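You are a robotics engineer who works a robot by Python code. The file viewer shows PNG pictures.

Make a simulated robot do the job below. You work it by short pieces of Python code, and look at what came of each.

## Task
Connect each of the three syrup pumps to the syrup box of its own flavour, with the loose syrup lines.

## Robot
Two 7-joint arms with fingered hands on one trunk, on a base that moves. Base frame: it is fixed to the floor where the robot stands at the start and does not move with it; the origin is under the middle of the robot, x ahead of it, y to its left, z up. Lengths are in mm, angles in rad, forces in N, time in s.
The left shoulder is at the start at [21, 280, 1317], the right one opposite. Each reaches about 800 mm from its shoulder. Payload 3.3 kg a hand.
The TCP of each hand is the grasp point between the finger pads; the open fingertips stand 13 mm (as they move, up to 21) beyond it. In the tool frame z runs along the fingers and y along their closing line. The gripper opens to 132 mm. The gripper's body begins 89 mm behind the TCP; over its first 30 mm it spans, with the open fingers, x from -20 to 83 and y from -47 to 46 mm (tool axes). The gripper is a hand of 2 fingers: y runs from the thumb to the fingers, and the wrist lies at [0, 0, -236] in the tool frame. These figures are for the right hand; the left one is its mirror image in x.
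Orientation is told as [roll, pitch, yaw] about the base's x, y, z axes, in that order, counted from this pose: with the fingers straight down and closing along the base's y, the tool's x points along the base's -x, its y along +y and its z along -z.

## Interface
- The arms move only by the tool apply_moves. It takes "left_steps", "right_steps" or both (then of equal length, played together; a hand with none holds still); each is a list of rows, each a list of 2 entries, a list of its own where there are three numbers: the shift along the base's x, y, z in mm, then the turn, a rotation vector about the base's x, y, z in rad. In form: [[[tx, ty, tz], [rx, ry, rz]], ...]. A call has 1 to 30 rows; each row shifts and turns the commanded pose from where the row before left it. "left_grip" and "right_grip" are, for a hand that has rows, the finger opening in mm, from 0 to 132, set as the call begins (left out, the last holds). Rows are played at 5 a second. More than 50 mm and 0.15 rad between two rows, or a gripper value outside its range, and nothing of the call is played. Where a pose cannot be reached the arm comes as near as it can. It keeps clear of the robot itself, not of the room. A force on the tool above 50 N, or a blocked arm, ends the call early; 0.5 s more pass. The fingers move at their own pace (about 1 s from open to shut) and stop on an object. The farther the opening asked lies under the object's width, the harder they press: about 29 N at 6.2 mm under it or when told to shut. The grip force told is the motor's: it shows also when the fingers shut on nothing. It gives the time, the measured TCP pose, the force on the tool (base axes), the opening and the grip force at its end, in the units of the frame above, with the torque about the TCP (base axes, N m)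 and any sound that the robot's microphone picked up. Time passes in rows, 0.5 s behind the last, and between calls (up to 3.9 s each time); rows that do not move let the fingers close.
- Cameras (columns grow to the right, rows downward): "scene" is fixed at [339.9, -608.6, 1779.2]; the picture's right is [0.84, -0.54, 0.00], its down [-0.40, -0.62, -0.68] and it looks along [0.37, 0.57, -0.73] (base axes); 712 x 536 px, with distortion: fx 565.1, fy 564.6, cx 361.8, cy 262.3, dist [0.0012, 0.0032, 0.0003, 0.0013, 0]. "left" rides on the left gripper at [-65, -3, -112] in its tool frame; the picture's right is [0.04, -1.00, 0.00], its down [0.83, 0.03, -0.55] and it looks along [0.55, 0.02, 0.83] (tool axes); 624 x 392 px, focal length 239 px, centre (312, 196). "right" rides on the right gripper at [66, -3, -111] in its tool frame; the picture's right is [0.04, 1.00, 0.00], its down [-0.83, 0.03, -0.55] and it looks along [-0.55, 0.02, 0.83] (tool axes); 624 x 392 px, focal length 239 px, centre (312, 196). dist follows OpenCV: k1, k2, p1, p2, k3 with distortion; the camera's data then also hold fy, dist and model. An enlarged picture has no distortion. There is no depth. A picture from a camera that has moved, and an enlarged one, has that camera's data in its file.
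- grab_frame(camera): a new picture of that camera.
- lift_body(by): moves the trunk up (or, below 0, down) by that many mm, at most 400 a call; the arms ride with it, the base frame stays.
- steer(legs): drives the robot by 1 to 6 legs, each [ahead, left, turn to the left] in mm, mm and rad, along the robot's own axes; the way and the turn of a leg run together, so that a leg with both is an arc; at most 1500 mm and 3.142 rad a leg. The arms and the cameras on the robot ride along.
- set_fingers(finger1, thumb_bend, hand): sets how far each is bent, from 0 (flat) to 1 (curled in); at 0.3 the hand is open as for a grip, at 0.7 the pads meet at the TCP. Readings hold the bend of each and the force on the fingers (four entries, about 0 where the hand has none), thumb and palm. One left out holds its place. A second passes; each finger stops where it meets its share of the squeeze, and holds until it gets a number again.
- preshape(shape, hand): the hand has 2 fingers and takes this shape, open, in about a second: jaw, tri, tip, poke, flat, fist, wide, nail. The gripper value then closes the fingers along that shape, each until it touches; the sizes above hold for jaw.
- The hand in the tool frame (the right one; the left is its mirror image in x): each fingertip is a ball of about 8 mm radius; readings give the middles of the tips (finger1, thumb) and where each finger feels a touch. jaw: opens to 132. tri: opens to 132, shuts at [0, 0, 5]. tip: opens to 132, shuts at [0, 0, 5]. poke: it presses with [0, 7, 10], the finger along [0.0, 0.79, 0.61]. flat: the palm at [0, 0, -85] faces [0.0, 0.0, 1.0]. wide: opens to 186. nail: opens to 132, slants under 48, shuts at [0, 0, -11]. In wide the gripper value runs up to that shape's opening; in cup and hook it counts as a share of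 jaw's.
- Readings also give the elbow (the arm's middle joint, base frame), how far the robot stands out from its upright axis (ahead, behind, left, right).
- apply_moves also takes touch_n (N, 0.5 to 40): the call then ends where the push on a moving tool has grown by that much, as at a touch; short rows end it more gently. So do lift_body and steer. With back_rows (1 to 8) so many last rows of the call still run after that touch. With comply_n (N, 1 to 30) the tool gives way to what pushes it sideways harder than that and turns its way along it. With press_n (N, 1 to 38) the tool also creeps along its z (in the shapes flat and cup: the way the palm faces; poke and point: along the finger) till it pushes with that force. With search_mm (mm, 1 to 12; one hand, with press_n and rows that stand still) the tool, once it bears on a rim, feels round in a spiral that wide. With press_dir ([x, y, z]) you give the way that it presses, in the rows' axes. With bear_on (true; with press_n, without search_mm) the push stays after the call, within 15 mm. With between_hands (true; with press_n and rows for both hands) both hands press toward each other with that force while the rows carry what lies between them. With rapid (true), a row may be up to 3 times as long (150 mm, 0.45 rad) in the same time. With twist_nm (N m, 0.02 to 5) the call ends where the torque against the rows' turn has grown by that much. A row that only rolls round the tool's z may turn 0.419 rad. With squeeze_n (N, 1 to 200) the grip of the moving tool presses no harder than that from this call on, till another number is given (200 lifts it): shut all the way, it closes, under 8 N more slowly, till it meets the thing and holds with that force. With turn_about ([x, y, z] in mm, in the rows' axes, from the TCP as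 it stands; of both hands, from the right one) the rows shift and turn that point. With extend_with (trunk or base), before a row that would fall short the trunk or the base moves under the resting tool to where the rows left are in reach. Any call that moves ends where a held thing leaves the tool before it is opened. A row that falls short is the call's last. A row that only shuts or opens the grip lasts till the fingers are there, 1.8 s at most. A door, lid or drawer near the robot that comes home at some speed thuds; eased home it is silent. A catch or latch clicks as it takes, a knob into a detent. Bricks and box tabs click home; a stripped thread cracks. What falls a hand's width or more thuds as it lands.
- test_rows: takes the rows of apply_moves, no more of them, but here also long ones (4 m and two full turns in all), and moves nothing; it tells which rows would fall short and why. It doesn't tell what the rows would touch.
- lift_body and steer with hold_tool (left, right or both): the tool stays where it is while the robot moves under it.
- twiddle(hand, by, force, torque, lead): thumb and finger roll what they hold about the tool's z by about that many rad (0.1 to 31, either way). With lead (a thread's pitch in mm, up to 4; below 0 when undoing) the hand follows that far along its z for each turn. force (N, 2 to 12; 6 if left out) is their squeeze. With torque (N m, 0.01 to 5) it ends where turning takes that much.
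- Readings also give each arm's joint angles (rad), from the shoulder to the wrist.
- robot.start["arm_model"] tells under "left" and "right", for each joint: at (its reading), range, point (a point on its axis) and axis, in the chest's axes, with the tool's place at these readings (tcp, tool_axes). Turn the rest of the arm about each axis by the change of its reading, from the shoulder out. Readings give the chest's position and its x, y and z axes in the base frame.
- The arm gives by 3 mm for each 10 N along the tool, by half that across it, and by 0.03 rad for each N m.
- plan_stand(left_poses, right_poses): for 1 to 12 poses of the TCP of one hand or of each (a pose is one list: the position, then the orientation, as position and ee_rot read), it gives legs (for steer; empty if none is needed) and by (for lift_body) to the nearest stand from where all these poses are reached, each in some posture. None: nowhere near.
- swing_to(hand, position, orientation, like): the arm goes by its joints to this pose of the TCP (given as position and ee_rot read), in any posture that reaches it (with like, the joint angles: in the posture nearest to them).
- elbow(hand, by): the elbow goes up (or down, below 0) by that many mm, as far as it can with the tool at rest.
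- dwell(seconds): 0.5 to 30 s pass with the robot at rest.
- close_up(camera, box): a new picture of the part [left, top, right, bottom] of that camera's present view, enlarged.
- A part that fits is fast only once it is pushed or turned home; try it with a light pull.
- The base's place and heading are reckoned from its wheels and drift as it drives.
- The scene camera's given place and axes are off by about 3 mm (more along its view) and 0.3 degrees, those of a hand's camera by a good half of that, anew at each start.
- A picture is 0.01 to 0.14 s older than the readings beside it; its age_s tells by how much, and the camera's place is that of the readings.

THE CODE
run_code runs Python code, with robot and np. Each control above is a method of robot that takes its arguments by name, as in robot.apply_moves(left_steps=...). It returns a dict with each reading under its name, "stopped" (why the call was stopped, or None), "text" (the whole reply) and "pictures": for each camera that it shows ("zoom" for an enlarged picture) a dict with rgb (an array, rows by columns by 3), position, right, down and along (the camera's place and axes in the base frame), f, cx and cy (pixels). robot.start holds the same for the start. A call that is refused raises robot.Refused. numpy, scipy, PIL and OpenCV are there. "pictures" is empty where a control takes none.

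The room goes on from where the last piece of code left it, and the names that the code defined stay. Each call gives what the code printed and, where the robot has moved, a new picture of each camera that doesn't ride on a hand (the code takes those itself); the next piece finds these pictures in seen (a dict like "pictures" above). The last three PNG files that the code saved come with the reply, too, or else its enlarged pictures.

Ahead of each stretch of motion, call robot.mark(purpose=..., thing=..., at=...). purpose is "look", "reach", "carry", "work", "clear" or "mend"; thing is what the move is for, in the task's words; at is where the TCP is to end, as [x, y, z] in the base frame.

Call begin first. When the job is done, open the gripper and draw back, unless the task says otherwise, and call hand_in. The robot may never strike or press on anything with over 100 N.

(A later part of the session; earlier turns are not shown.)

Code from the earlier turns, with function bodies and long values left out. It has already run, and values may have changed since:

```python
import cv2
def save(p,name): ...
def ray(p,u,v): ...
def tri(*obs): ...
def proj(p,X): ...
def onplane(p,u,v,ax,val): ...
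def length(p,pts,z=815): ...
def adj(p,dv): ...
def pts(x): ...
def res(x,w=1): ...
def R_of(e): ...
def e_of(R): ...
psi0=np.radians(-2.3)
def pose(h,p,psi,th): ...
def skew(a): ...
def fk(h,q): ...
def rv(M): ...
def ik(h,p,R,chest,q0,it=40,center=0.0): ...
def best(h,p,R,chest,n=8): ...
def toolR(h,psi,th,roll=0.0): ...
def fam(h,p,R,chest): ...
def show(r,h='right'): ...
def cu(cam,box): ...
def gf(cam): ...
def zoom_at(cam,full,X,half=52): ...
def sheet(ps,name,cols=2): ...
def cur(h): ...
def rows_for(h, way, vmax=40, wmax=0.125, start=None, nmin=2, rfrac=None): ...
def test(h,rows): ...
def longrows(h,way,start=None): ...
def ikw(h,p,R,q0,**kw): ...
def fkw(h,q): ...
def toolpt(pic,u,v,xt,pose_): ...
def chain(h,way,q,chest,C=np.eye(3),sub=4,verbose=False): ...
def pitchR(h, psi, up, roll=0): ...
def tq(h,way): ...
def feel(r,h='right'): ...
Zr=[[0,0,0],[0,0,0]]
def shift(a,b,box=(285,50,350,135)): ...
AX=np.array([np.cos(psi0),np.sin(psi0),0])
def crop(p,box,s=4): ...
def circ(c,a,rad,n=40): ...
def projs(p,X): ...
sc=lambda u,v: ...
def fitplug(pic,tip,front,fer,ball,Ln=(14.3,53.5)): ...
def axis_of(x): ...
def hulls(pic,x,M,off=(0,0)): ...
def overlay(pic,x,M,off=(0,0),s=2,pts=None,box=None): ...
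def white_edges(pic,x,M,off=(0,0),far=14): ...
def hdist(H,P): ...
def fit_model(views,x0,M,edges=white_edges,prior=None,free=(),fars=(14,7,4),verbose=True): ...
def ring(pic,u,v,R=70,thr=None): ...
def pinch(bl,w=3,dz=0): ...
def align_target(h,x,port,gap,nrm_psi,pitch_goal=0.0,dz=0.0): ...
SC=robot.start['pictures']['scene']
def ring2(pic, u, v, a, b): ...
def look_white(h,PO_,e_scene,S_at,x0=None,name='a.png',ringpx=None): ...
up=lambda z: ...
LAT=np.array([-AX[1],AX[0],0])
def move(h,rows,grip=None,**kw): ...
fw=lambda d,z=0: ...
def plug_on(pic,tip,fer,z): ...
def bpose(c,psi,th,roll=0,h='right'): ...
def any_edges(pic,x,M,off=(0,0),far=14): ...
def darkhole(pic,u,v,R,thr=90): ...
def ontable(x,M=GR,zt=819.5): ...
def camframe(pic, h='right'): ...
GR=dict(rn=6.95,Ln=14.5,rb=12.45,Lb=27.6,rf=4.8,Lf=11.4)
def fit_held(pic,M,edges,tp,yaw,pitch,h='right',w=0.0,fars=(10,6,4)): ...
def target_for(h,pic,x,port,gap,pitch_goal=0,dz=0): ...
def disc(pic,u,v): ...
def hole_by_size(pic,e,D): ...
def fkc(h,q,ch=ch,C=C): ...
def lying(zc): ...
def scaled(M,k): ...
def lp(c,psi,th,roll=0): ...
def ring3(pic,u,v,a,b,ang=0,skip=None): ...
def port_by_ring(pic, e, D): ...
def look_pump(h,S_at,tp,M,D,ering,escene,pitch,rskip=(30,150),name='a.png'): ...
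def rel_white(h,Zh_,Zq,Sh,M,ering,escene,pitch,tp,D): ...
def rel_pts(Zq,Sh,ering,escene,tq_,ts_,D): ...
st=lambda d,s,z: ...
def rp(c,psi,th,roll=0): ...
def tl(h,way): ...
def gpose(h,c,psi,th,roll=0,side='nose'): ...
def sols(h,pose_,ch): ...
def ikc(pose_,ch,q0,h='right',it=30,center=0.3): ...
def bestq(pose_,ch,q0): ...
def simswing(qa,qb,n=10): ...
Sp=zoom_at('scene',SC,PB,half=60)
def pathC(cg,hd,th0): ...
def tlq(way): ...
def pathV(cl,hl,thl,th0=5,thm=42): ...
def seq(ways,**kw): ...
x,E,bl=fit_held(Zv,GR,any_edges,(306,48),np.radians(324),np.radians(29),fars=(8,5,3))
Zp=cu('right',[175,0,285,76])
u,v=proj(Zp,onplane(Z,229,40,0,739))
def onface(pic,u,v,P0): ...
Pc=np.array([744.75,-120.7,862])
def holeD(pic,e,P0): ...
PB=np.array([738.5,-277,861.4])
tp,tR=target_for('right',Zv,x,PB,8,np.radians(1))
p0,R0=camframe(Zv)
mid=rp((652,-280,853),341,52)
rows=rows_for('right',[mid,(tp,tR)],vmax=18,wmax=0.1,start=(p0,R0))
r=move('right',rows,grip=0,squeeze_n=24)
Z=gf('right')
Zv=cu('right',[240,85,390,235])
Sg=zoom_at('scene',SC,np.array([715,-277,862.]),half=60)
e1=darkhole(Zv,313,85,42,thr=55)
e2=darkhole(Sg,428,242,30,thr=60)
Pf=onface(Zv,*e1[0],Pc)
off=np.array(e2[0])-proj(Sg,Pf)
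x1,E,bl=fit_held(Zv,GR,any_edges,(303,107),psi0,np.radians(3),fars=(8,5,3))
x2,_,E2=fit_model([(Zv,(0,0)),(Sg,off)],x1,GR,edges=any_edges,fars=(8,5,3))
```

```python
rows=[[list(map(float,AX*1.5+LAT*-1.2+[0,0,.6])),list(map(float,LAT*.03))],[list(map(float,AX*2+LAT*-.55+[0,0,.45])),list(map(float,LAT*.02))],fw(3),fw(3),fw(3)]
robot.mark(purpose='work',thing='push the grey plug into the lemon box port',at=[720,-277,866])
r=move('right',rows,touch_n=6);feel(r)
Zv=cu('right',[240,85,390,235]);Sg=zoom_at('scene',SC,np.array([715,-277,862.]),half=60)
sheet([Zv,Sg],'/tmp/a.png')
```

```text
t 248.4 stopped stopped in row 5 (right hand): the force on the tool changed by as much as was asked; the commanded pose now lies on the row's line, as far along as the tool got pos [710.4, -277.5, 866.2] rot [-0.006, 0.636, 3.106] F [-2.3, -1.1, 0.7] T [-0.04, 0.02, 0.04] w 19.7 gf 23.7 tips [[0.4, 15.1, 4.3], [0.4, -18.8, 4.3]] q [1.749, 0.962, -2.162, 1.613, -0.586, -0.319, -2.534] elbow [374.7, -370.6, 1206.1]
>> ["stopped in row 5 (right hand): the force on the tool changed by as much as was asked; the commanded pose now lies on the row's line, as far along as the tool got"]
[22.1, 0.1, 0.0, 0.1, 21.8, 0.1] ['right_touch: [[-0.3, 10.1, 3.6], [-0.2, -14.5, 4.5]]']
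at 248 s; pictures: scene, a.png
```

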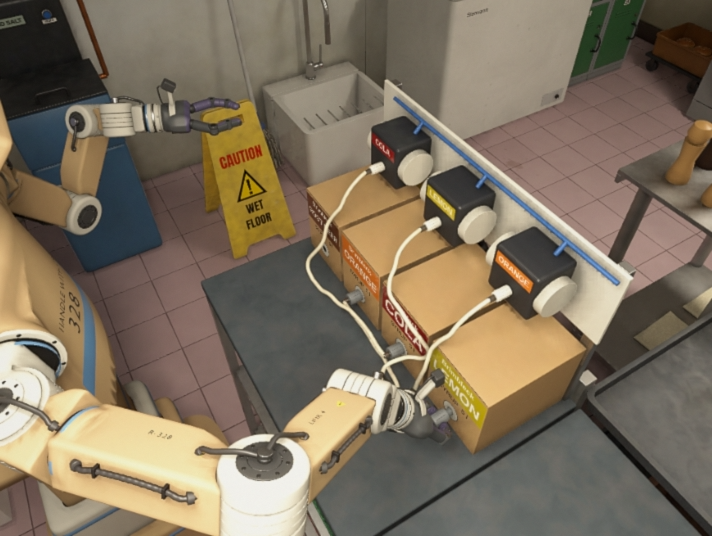

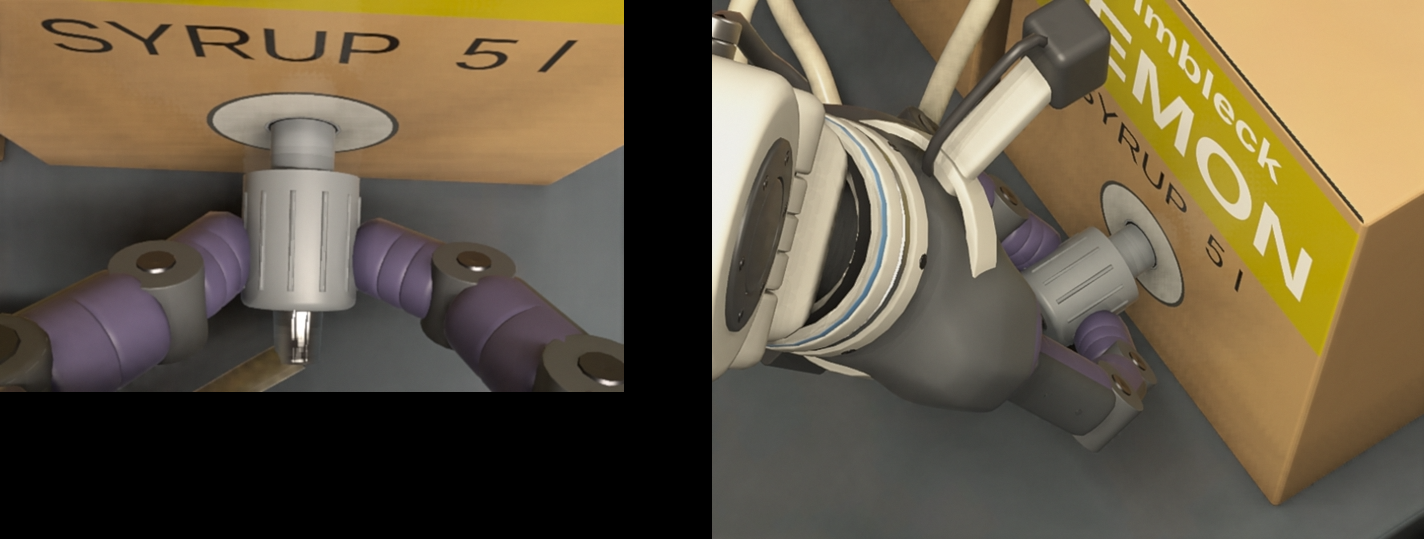

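```python
r=move('right',[fw(2.5,.5),fw(3,.4),fw(3,.3),fw(3),fw(2.5),fw(2)],grip=0,squeeze_n=29,touch_n=26);feel(r)
Zv=cu('right',[240,85,390,235]);Sg=zoom_at('scene',SC,np.array([715,-277,862.]),half=60)
sheet([Zv,Sg],'/tmp/a.png')
```

```text
t 249.9 stopped None pos [718.2, -278.8, 866.2] rot [0.003, 0.632, 3.116] F [-22.8, 2.4, 3.4] T [-0.02, 0.08, 0.08] w 21.2 gf 29.3 tips [[0.4, 15.1, 4.3], [-0.3, -16.6, 2.6]] q [1.738, 0.925, -2.155, 1.546, -0.59, -0.281, -2.546] elbow [383.5, -360.6, 1207.3]
[30.1, 0.0, 0.1, 0.0, 32.5, 0.0] ['right_touch: [[0.3, 11.1, 4.5], [-0.2, -14.2, 2.6]]']
at 250 s; pictures: scene, a.png
```

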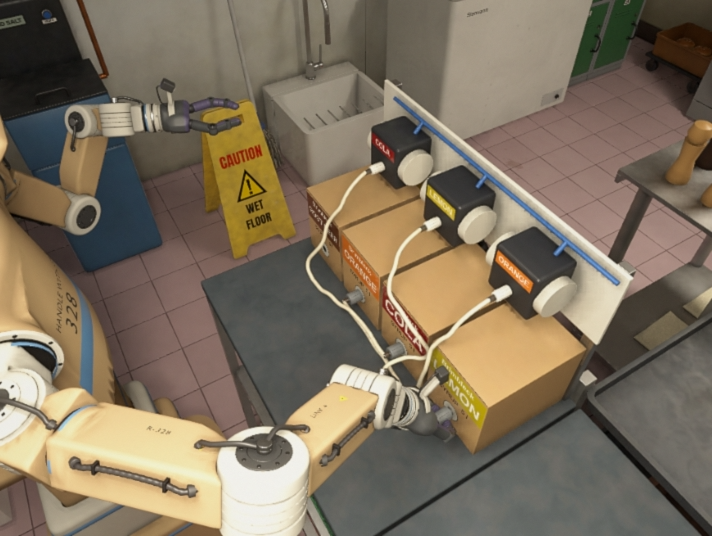

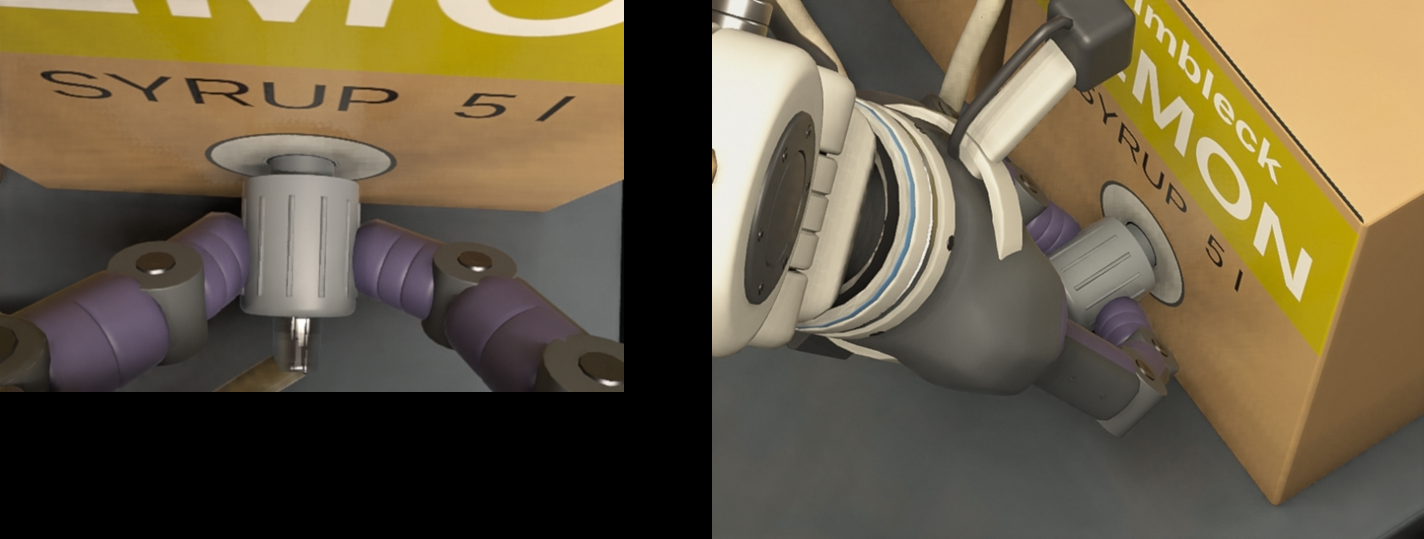

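```python
r=move('right',[fw(2,.3),fw(2,.2),fw(1.5)],touch_n=12);feel(r)
Zv=cu('right',[240,85,390,235]);Sg=zoom_at('scene',SC,np.array([715,-277,862.]),half=60)
sheet([Zv,Sg],'/tmp/a.png')
```

```text
t 250.9 stopped None pos [722.3, -277.9, 867.3] rot [0.001, 0.629, 3.115] F [-23.4, 2.9, 3.7] T [0.0, 0.04, 0.06] w 21.7 gf 29.1 tips [[0.4, 15.1, 4.3], [0.1, -17.3, 3.8]] q [1.735, 0.911, -2.152, 1.52, -0.593, -0.264, -2.548] elbow [385.9, -357.4, 1207.3]
>> ['heard: snap']
[30.7, 0.0, 0.0, 0.1, 33.1, 0.0] ['right_touch: [[0.3, 10.8, 3.8], [-0.1, -13.6, 3.1]]']
at 251 s; pictures: scene, a.png
```

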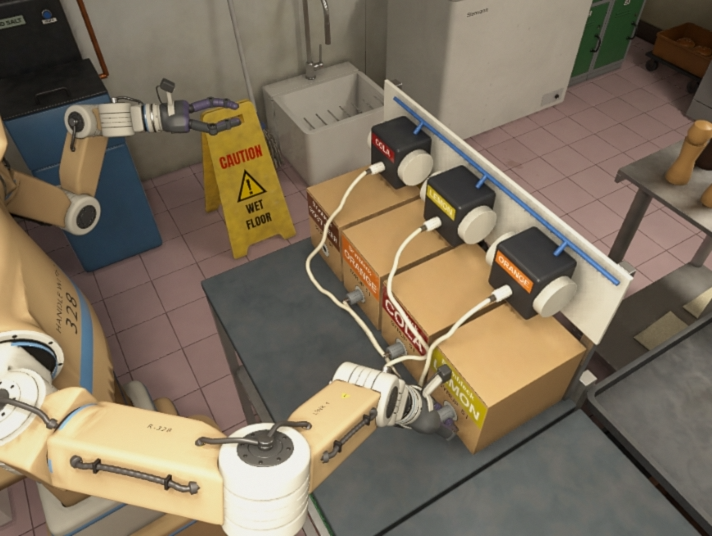

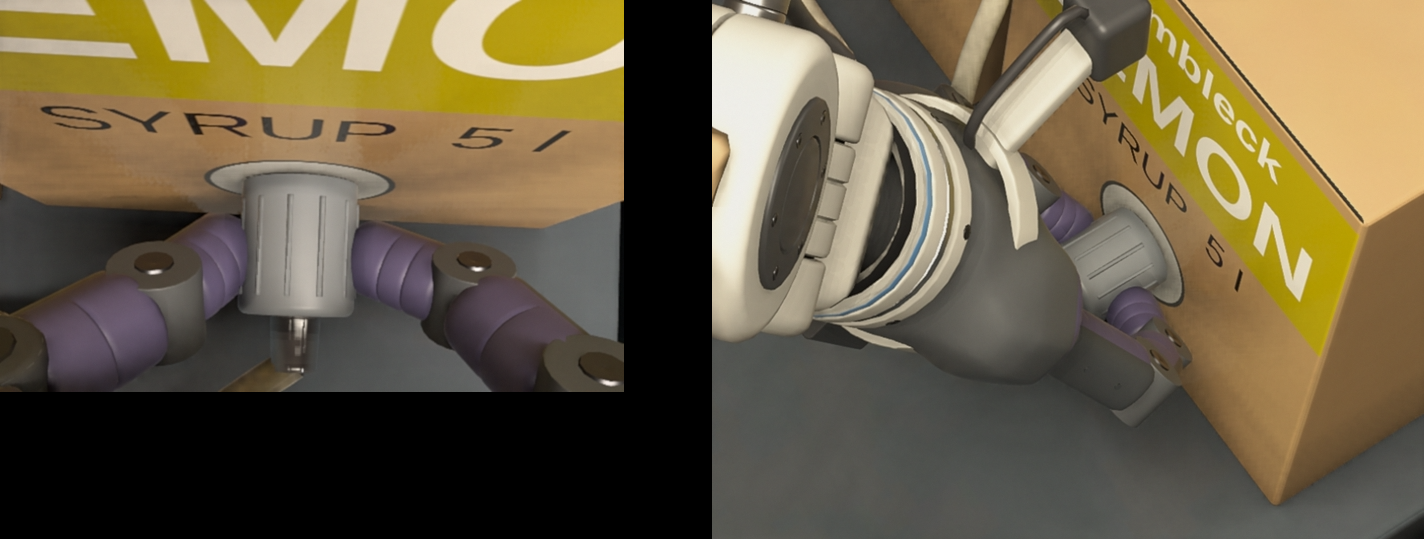

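```python
robot.mark(purpose='work',thing='light pull on the grey plug at the lemon box',at=[719,-278,867])
r=move('right',[fw(-3.5),fw(-4),fw(-3),fw(-2)]);feel(r)
Z=gf('right');Zv=cu('right',[240,85,390,235]);Sg=zoom_at('scene',SC,np.array([715,-260,875.]),half=75)
sheet([Z,Zv],'/tmp/a.png');save(Sg,'/tmp/b.png')
```

```text
t 251.9 stopped None pos [721.5, -278.7, 868.0] rot [0.001, 0.642, 3.108] F [-1.4, 0.2, 0.5] T [-0.02, 0.06, 0.0] w 21.4 gf 29.1 tips [[0.4, 15.1, 4.3], [0.1, -17.3, 3.8]] q [1.74, 0.939, -2.15, 1.567, -0.585, -0.302, -2.545] elbow [379.3, -362.3, 1204.5]
[29.7, 0.0, 0.0, 0.0, 29.8, 0.0] ['right_touch: [[-0.3, 10.9, 3.6], [-0.3, -14.1, 2.6]]']
at 252 s; pictures: scene, a.png, b.png
```

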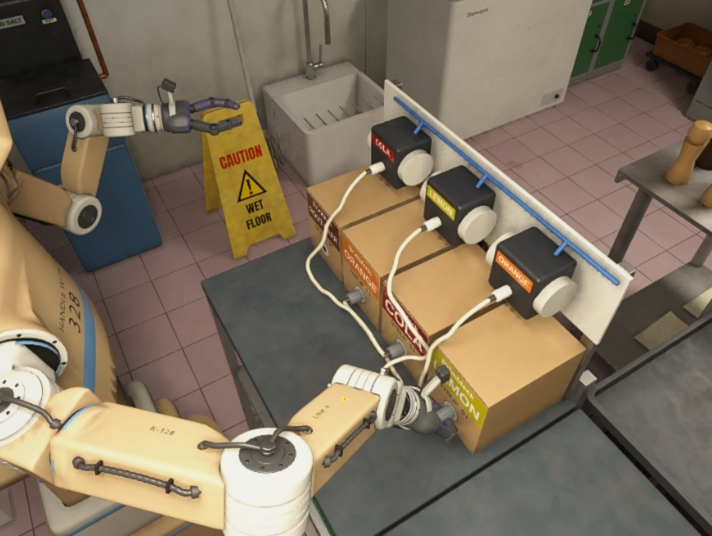

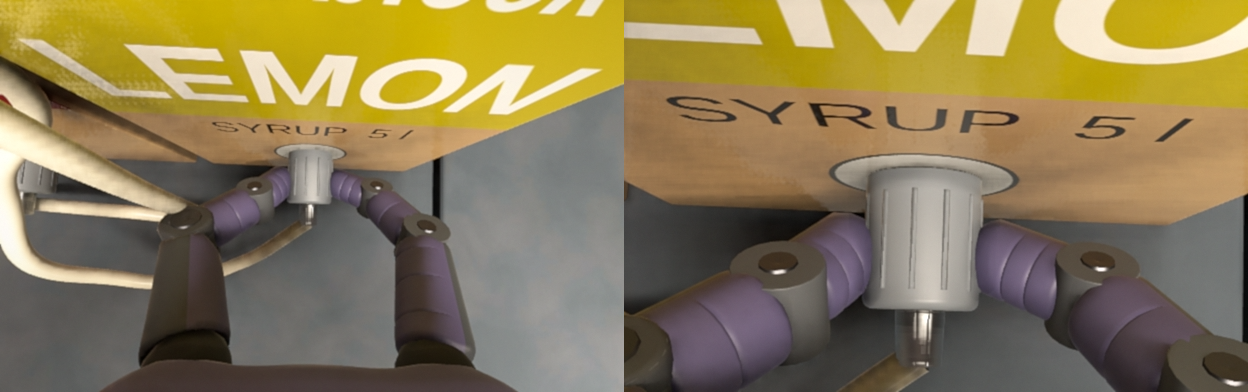

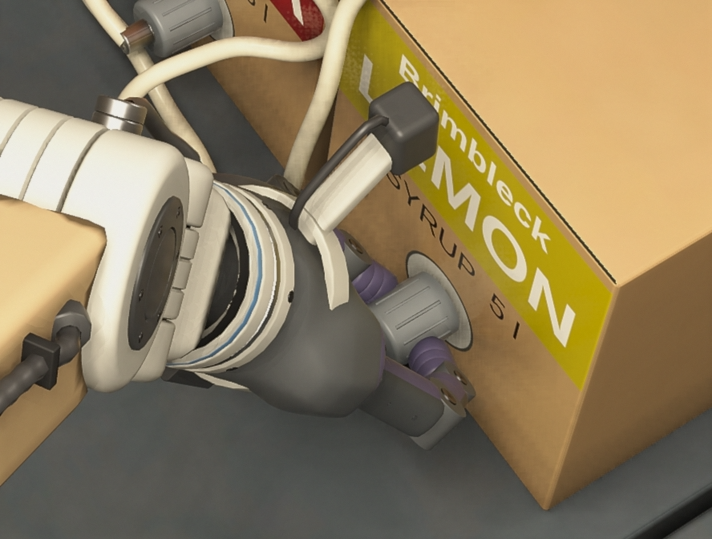

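```python
r=move('right',[fw(-1.8),fw(-1.5)]);feel(r)
Zv=cu('right',[240,85,390,235]);save(Zv,'/tmp/a.png')
wayO=[rp((706,-280,895),357.7,37),rp((640,-310,960),357,40),rp((600,-340,985),355,42)]
rows=rows_for('right',wayO,vmax=32);test('right',[Zr,Zr]+rows)
```

```text
t 252.5 stopped None pos [721.0, -278.7, 868.1] rot [0.001, 0.648, 3.109] F [6.0, -0.3, 1.0] T [-0.04, 0.05, 0.02] w 21.1 gf 28.9 tips [[0.4, 15.1, 4.3], [0.1, -17.3, 3.8]] q [1.742, 0.946, -2.15, 1.58, -0.581, -0.312, -2.543] elbow [377.4, -365.5, 1204.7]
[28.3, 0.0, 0.0, 0.0, 28.5, 0.0] ['right_touch: [[0.1, 10.5, 3.6], [0.5, -13.4, 4.5]]']
9 every row is in reach
right fingertips at the last pose, as now bent (base frame): [[594.0, -355.0, 985.0], [596.0, -322.0, 986.0]]
at 252 s; pictures: scene, a.png
```

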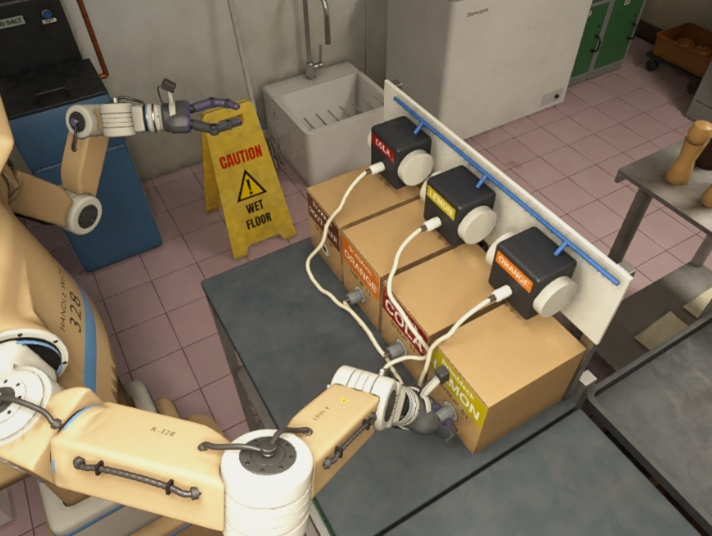

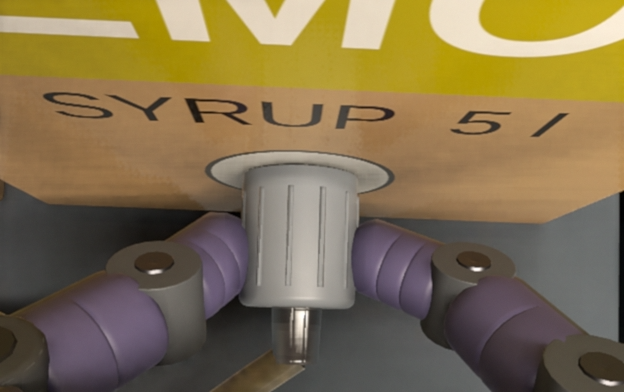

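```python
wayO=[rp((706,-280,895),357.7,37),rp((645,-288,940),357.7,39),rp((585,-290,960),357.7,40)]
rows=[Zr,Zr]+rows_for('right',wayO,vmax=32)
t=robot.test_rows(right_steps=rows)['text'];print(t[:200])
if t.startswith('every'):
    robot.mark(purpose='clear',thing='grey plug at the lemon box',at=[float(v) for v in wayO[-1][0]])
    r=move('right',rows,grip=42,squeeze_n=200)
    Z=gf('right');Zl=gf('left');sheet([Z,Zl],'/tmp/a.png');save(cu('scene',[280,110,600,460]),'/tmp/b.png')
```

```text
every row is in reach
right fingertips at the last pose, as now bent (base frame): [[579.0, -305.0, 960.0], [580.0, -272.0, 961.0]]
t 256.2 stopped None pos [576.9, -289.4, 962.8] rot [-0.002, 0.693, 3.103] F [0.6, 0.3, -0.2] T [0.0, 0.01, 0.02] w 43.5 gf 0.1 tips [[0.2, 30.1, 4.7], [0.0, -30.0, 3.8]] q [2.093, 1.473, -2.035, 2.297, -1.07, -0.454, -2.396] elbow [241.0, -429.1, 1207.2]
at 256 s; pictures: scene, a.png, b.png
```

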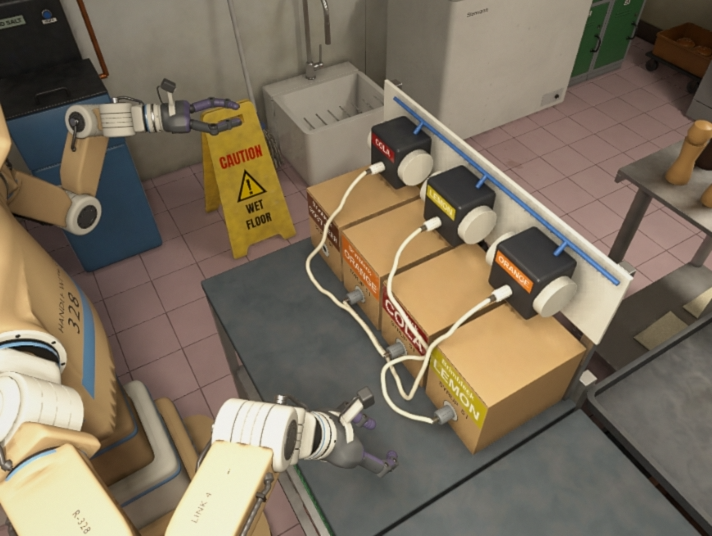

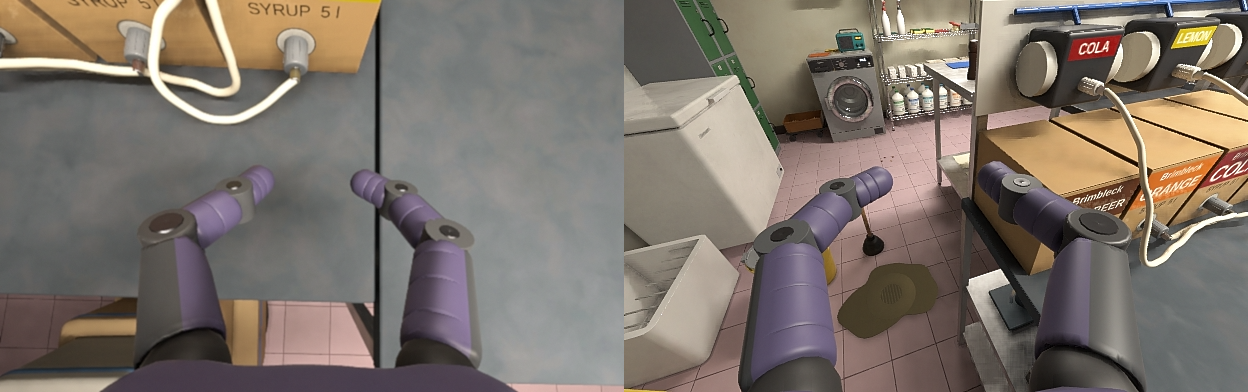

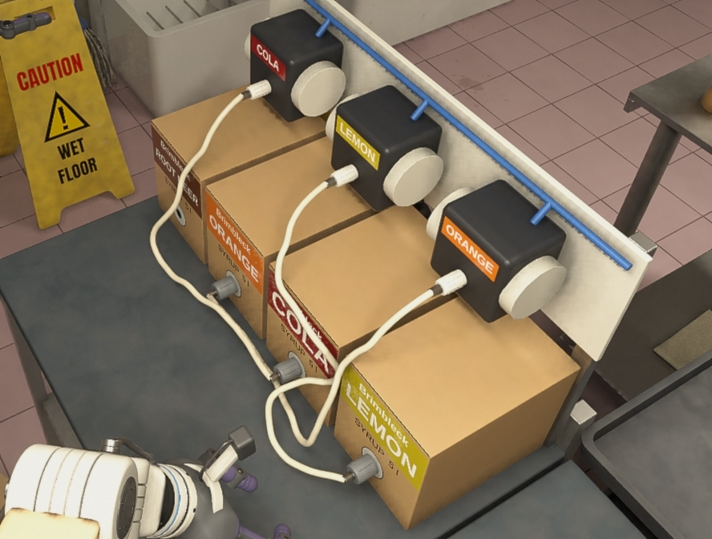

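```python
pts=[(868,141,1076),(860,-48,1076),(850,-239,1076),(735,33,862),(730,-121,862),(725,-277,862)]
ims=[cv2.resize(zoom_at('scene',SC,np.array(p,float),half=50)['rgb'],(474,358)) for p in pts]
sheet(ims,'/tmp/a.png',cols=3)
save(cu('scene',[295,240,475,440]),'/tmp/b.png')
save(cu('right',[0,0,330,140]),'/tmp/c.png')
```

```text
at 256 s; pictures: a.png, b.png, c.png
```

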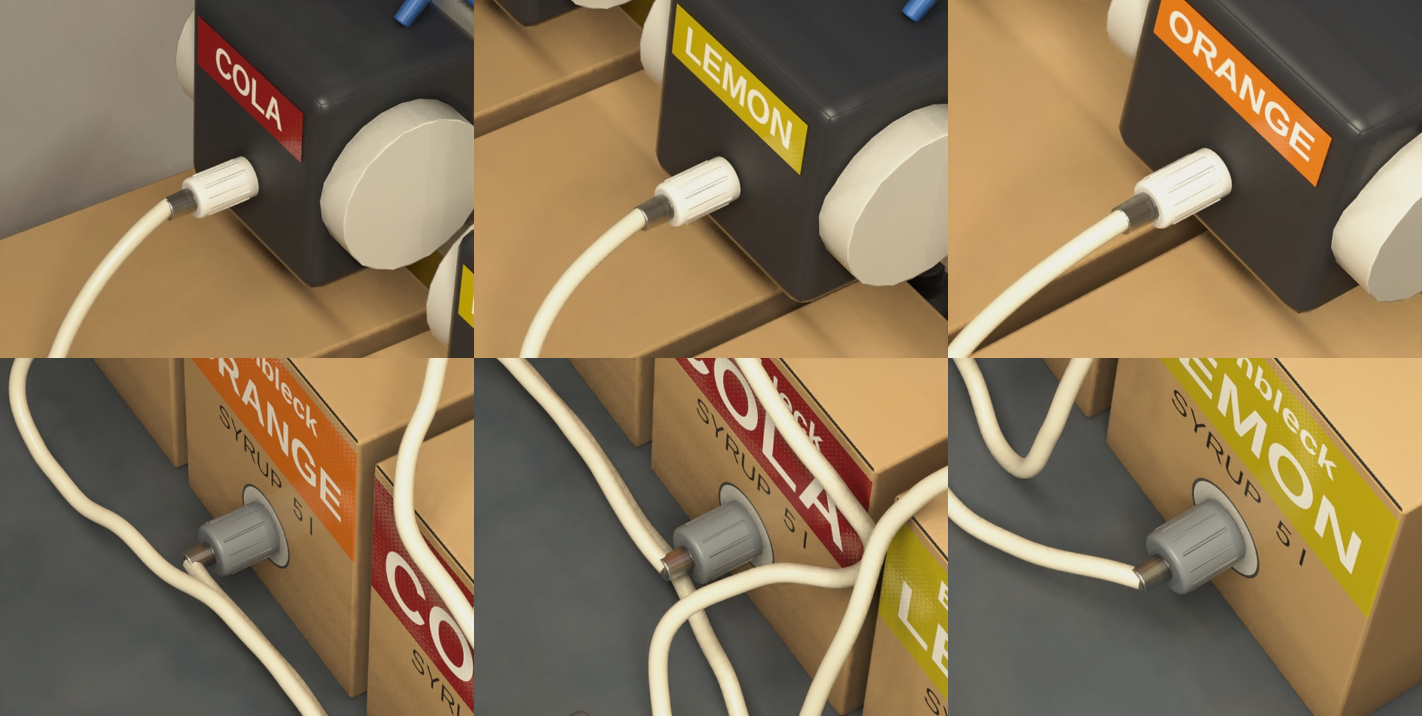

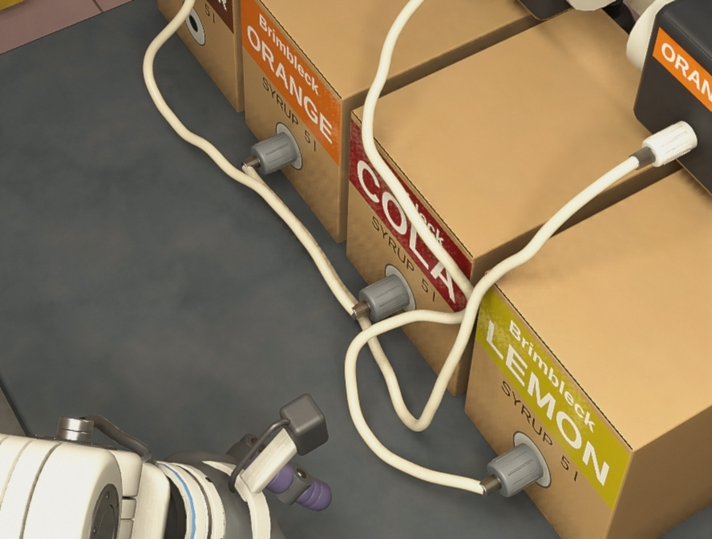

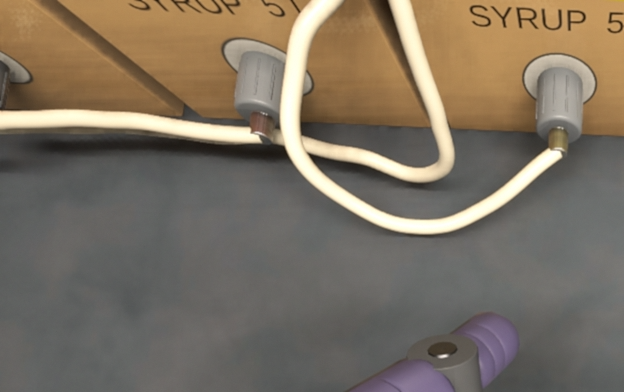

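Request:
hand_in()

```text
Handed in.
```

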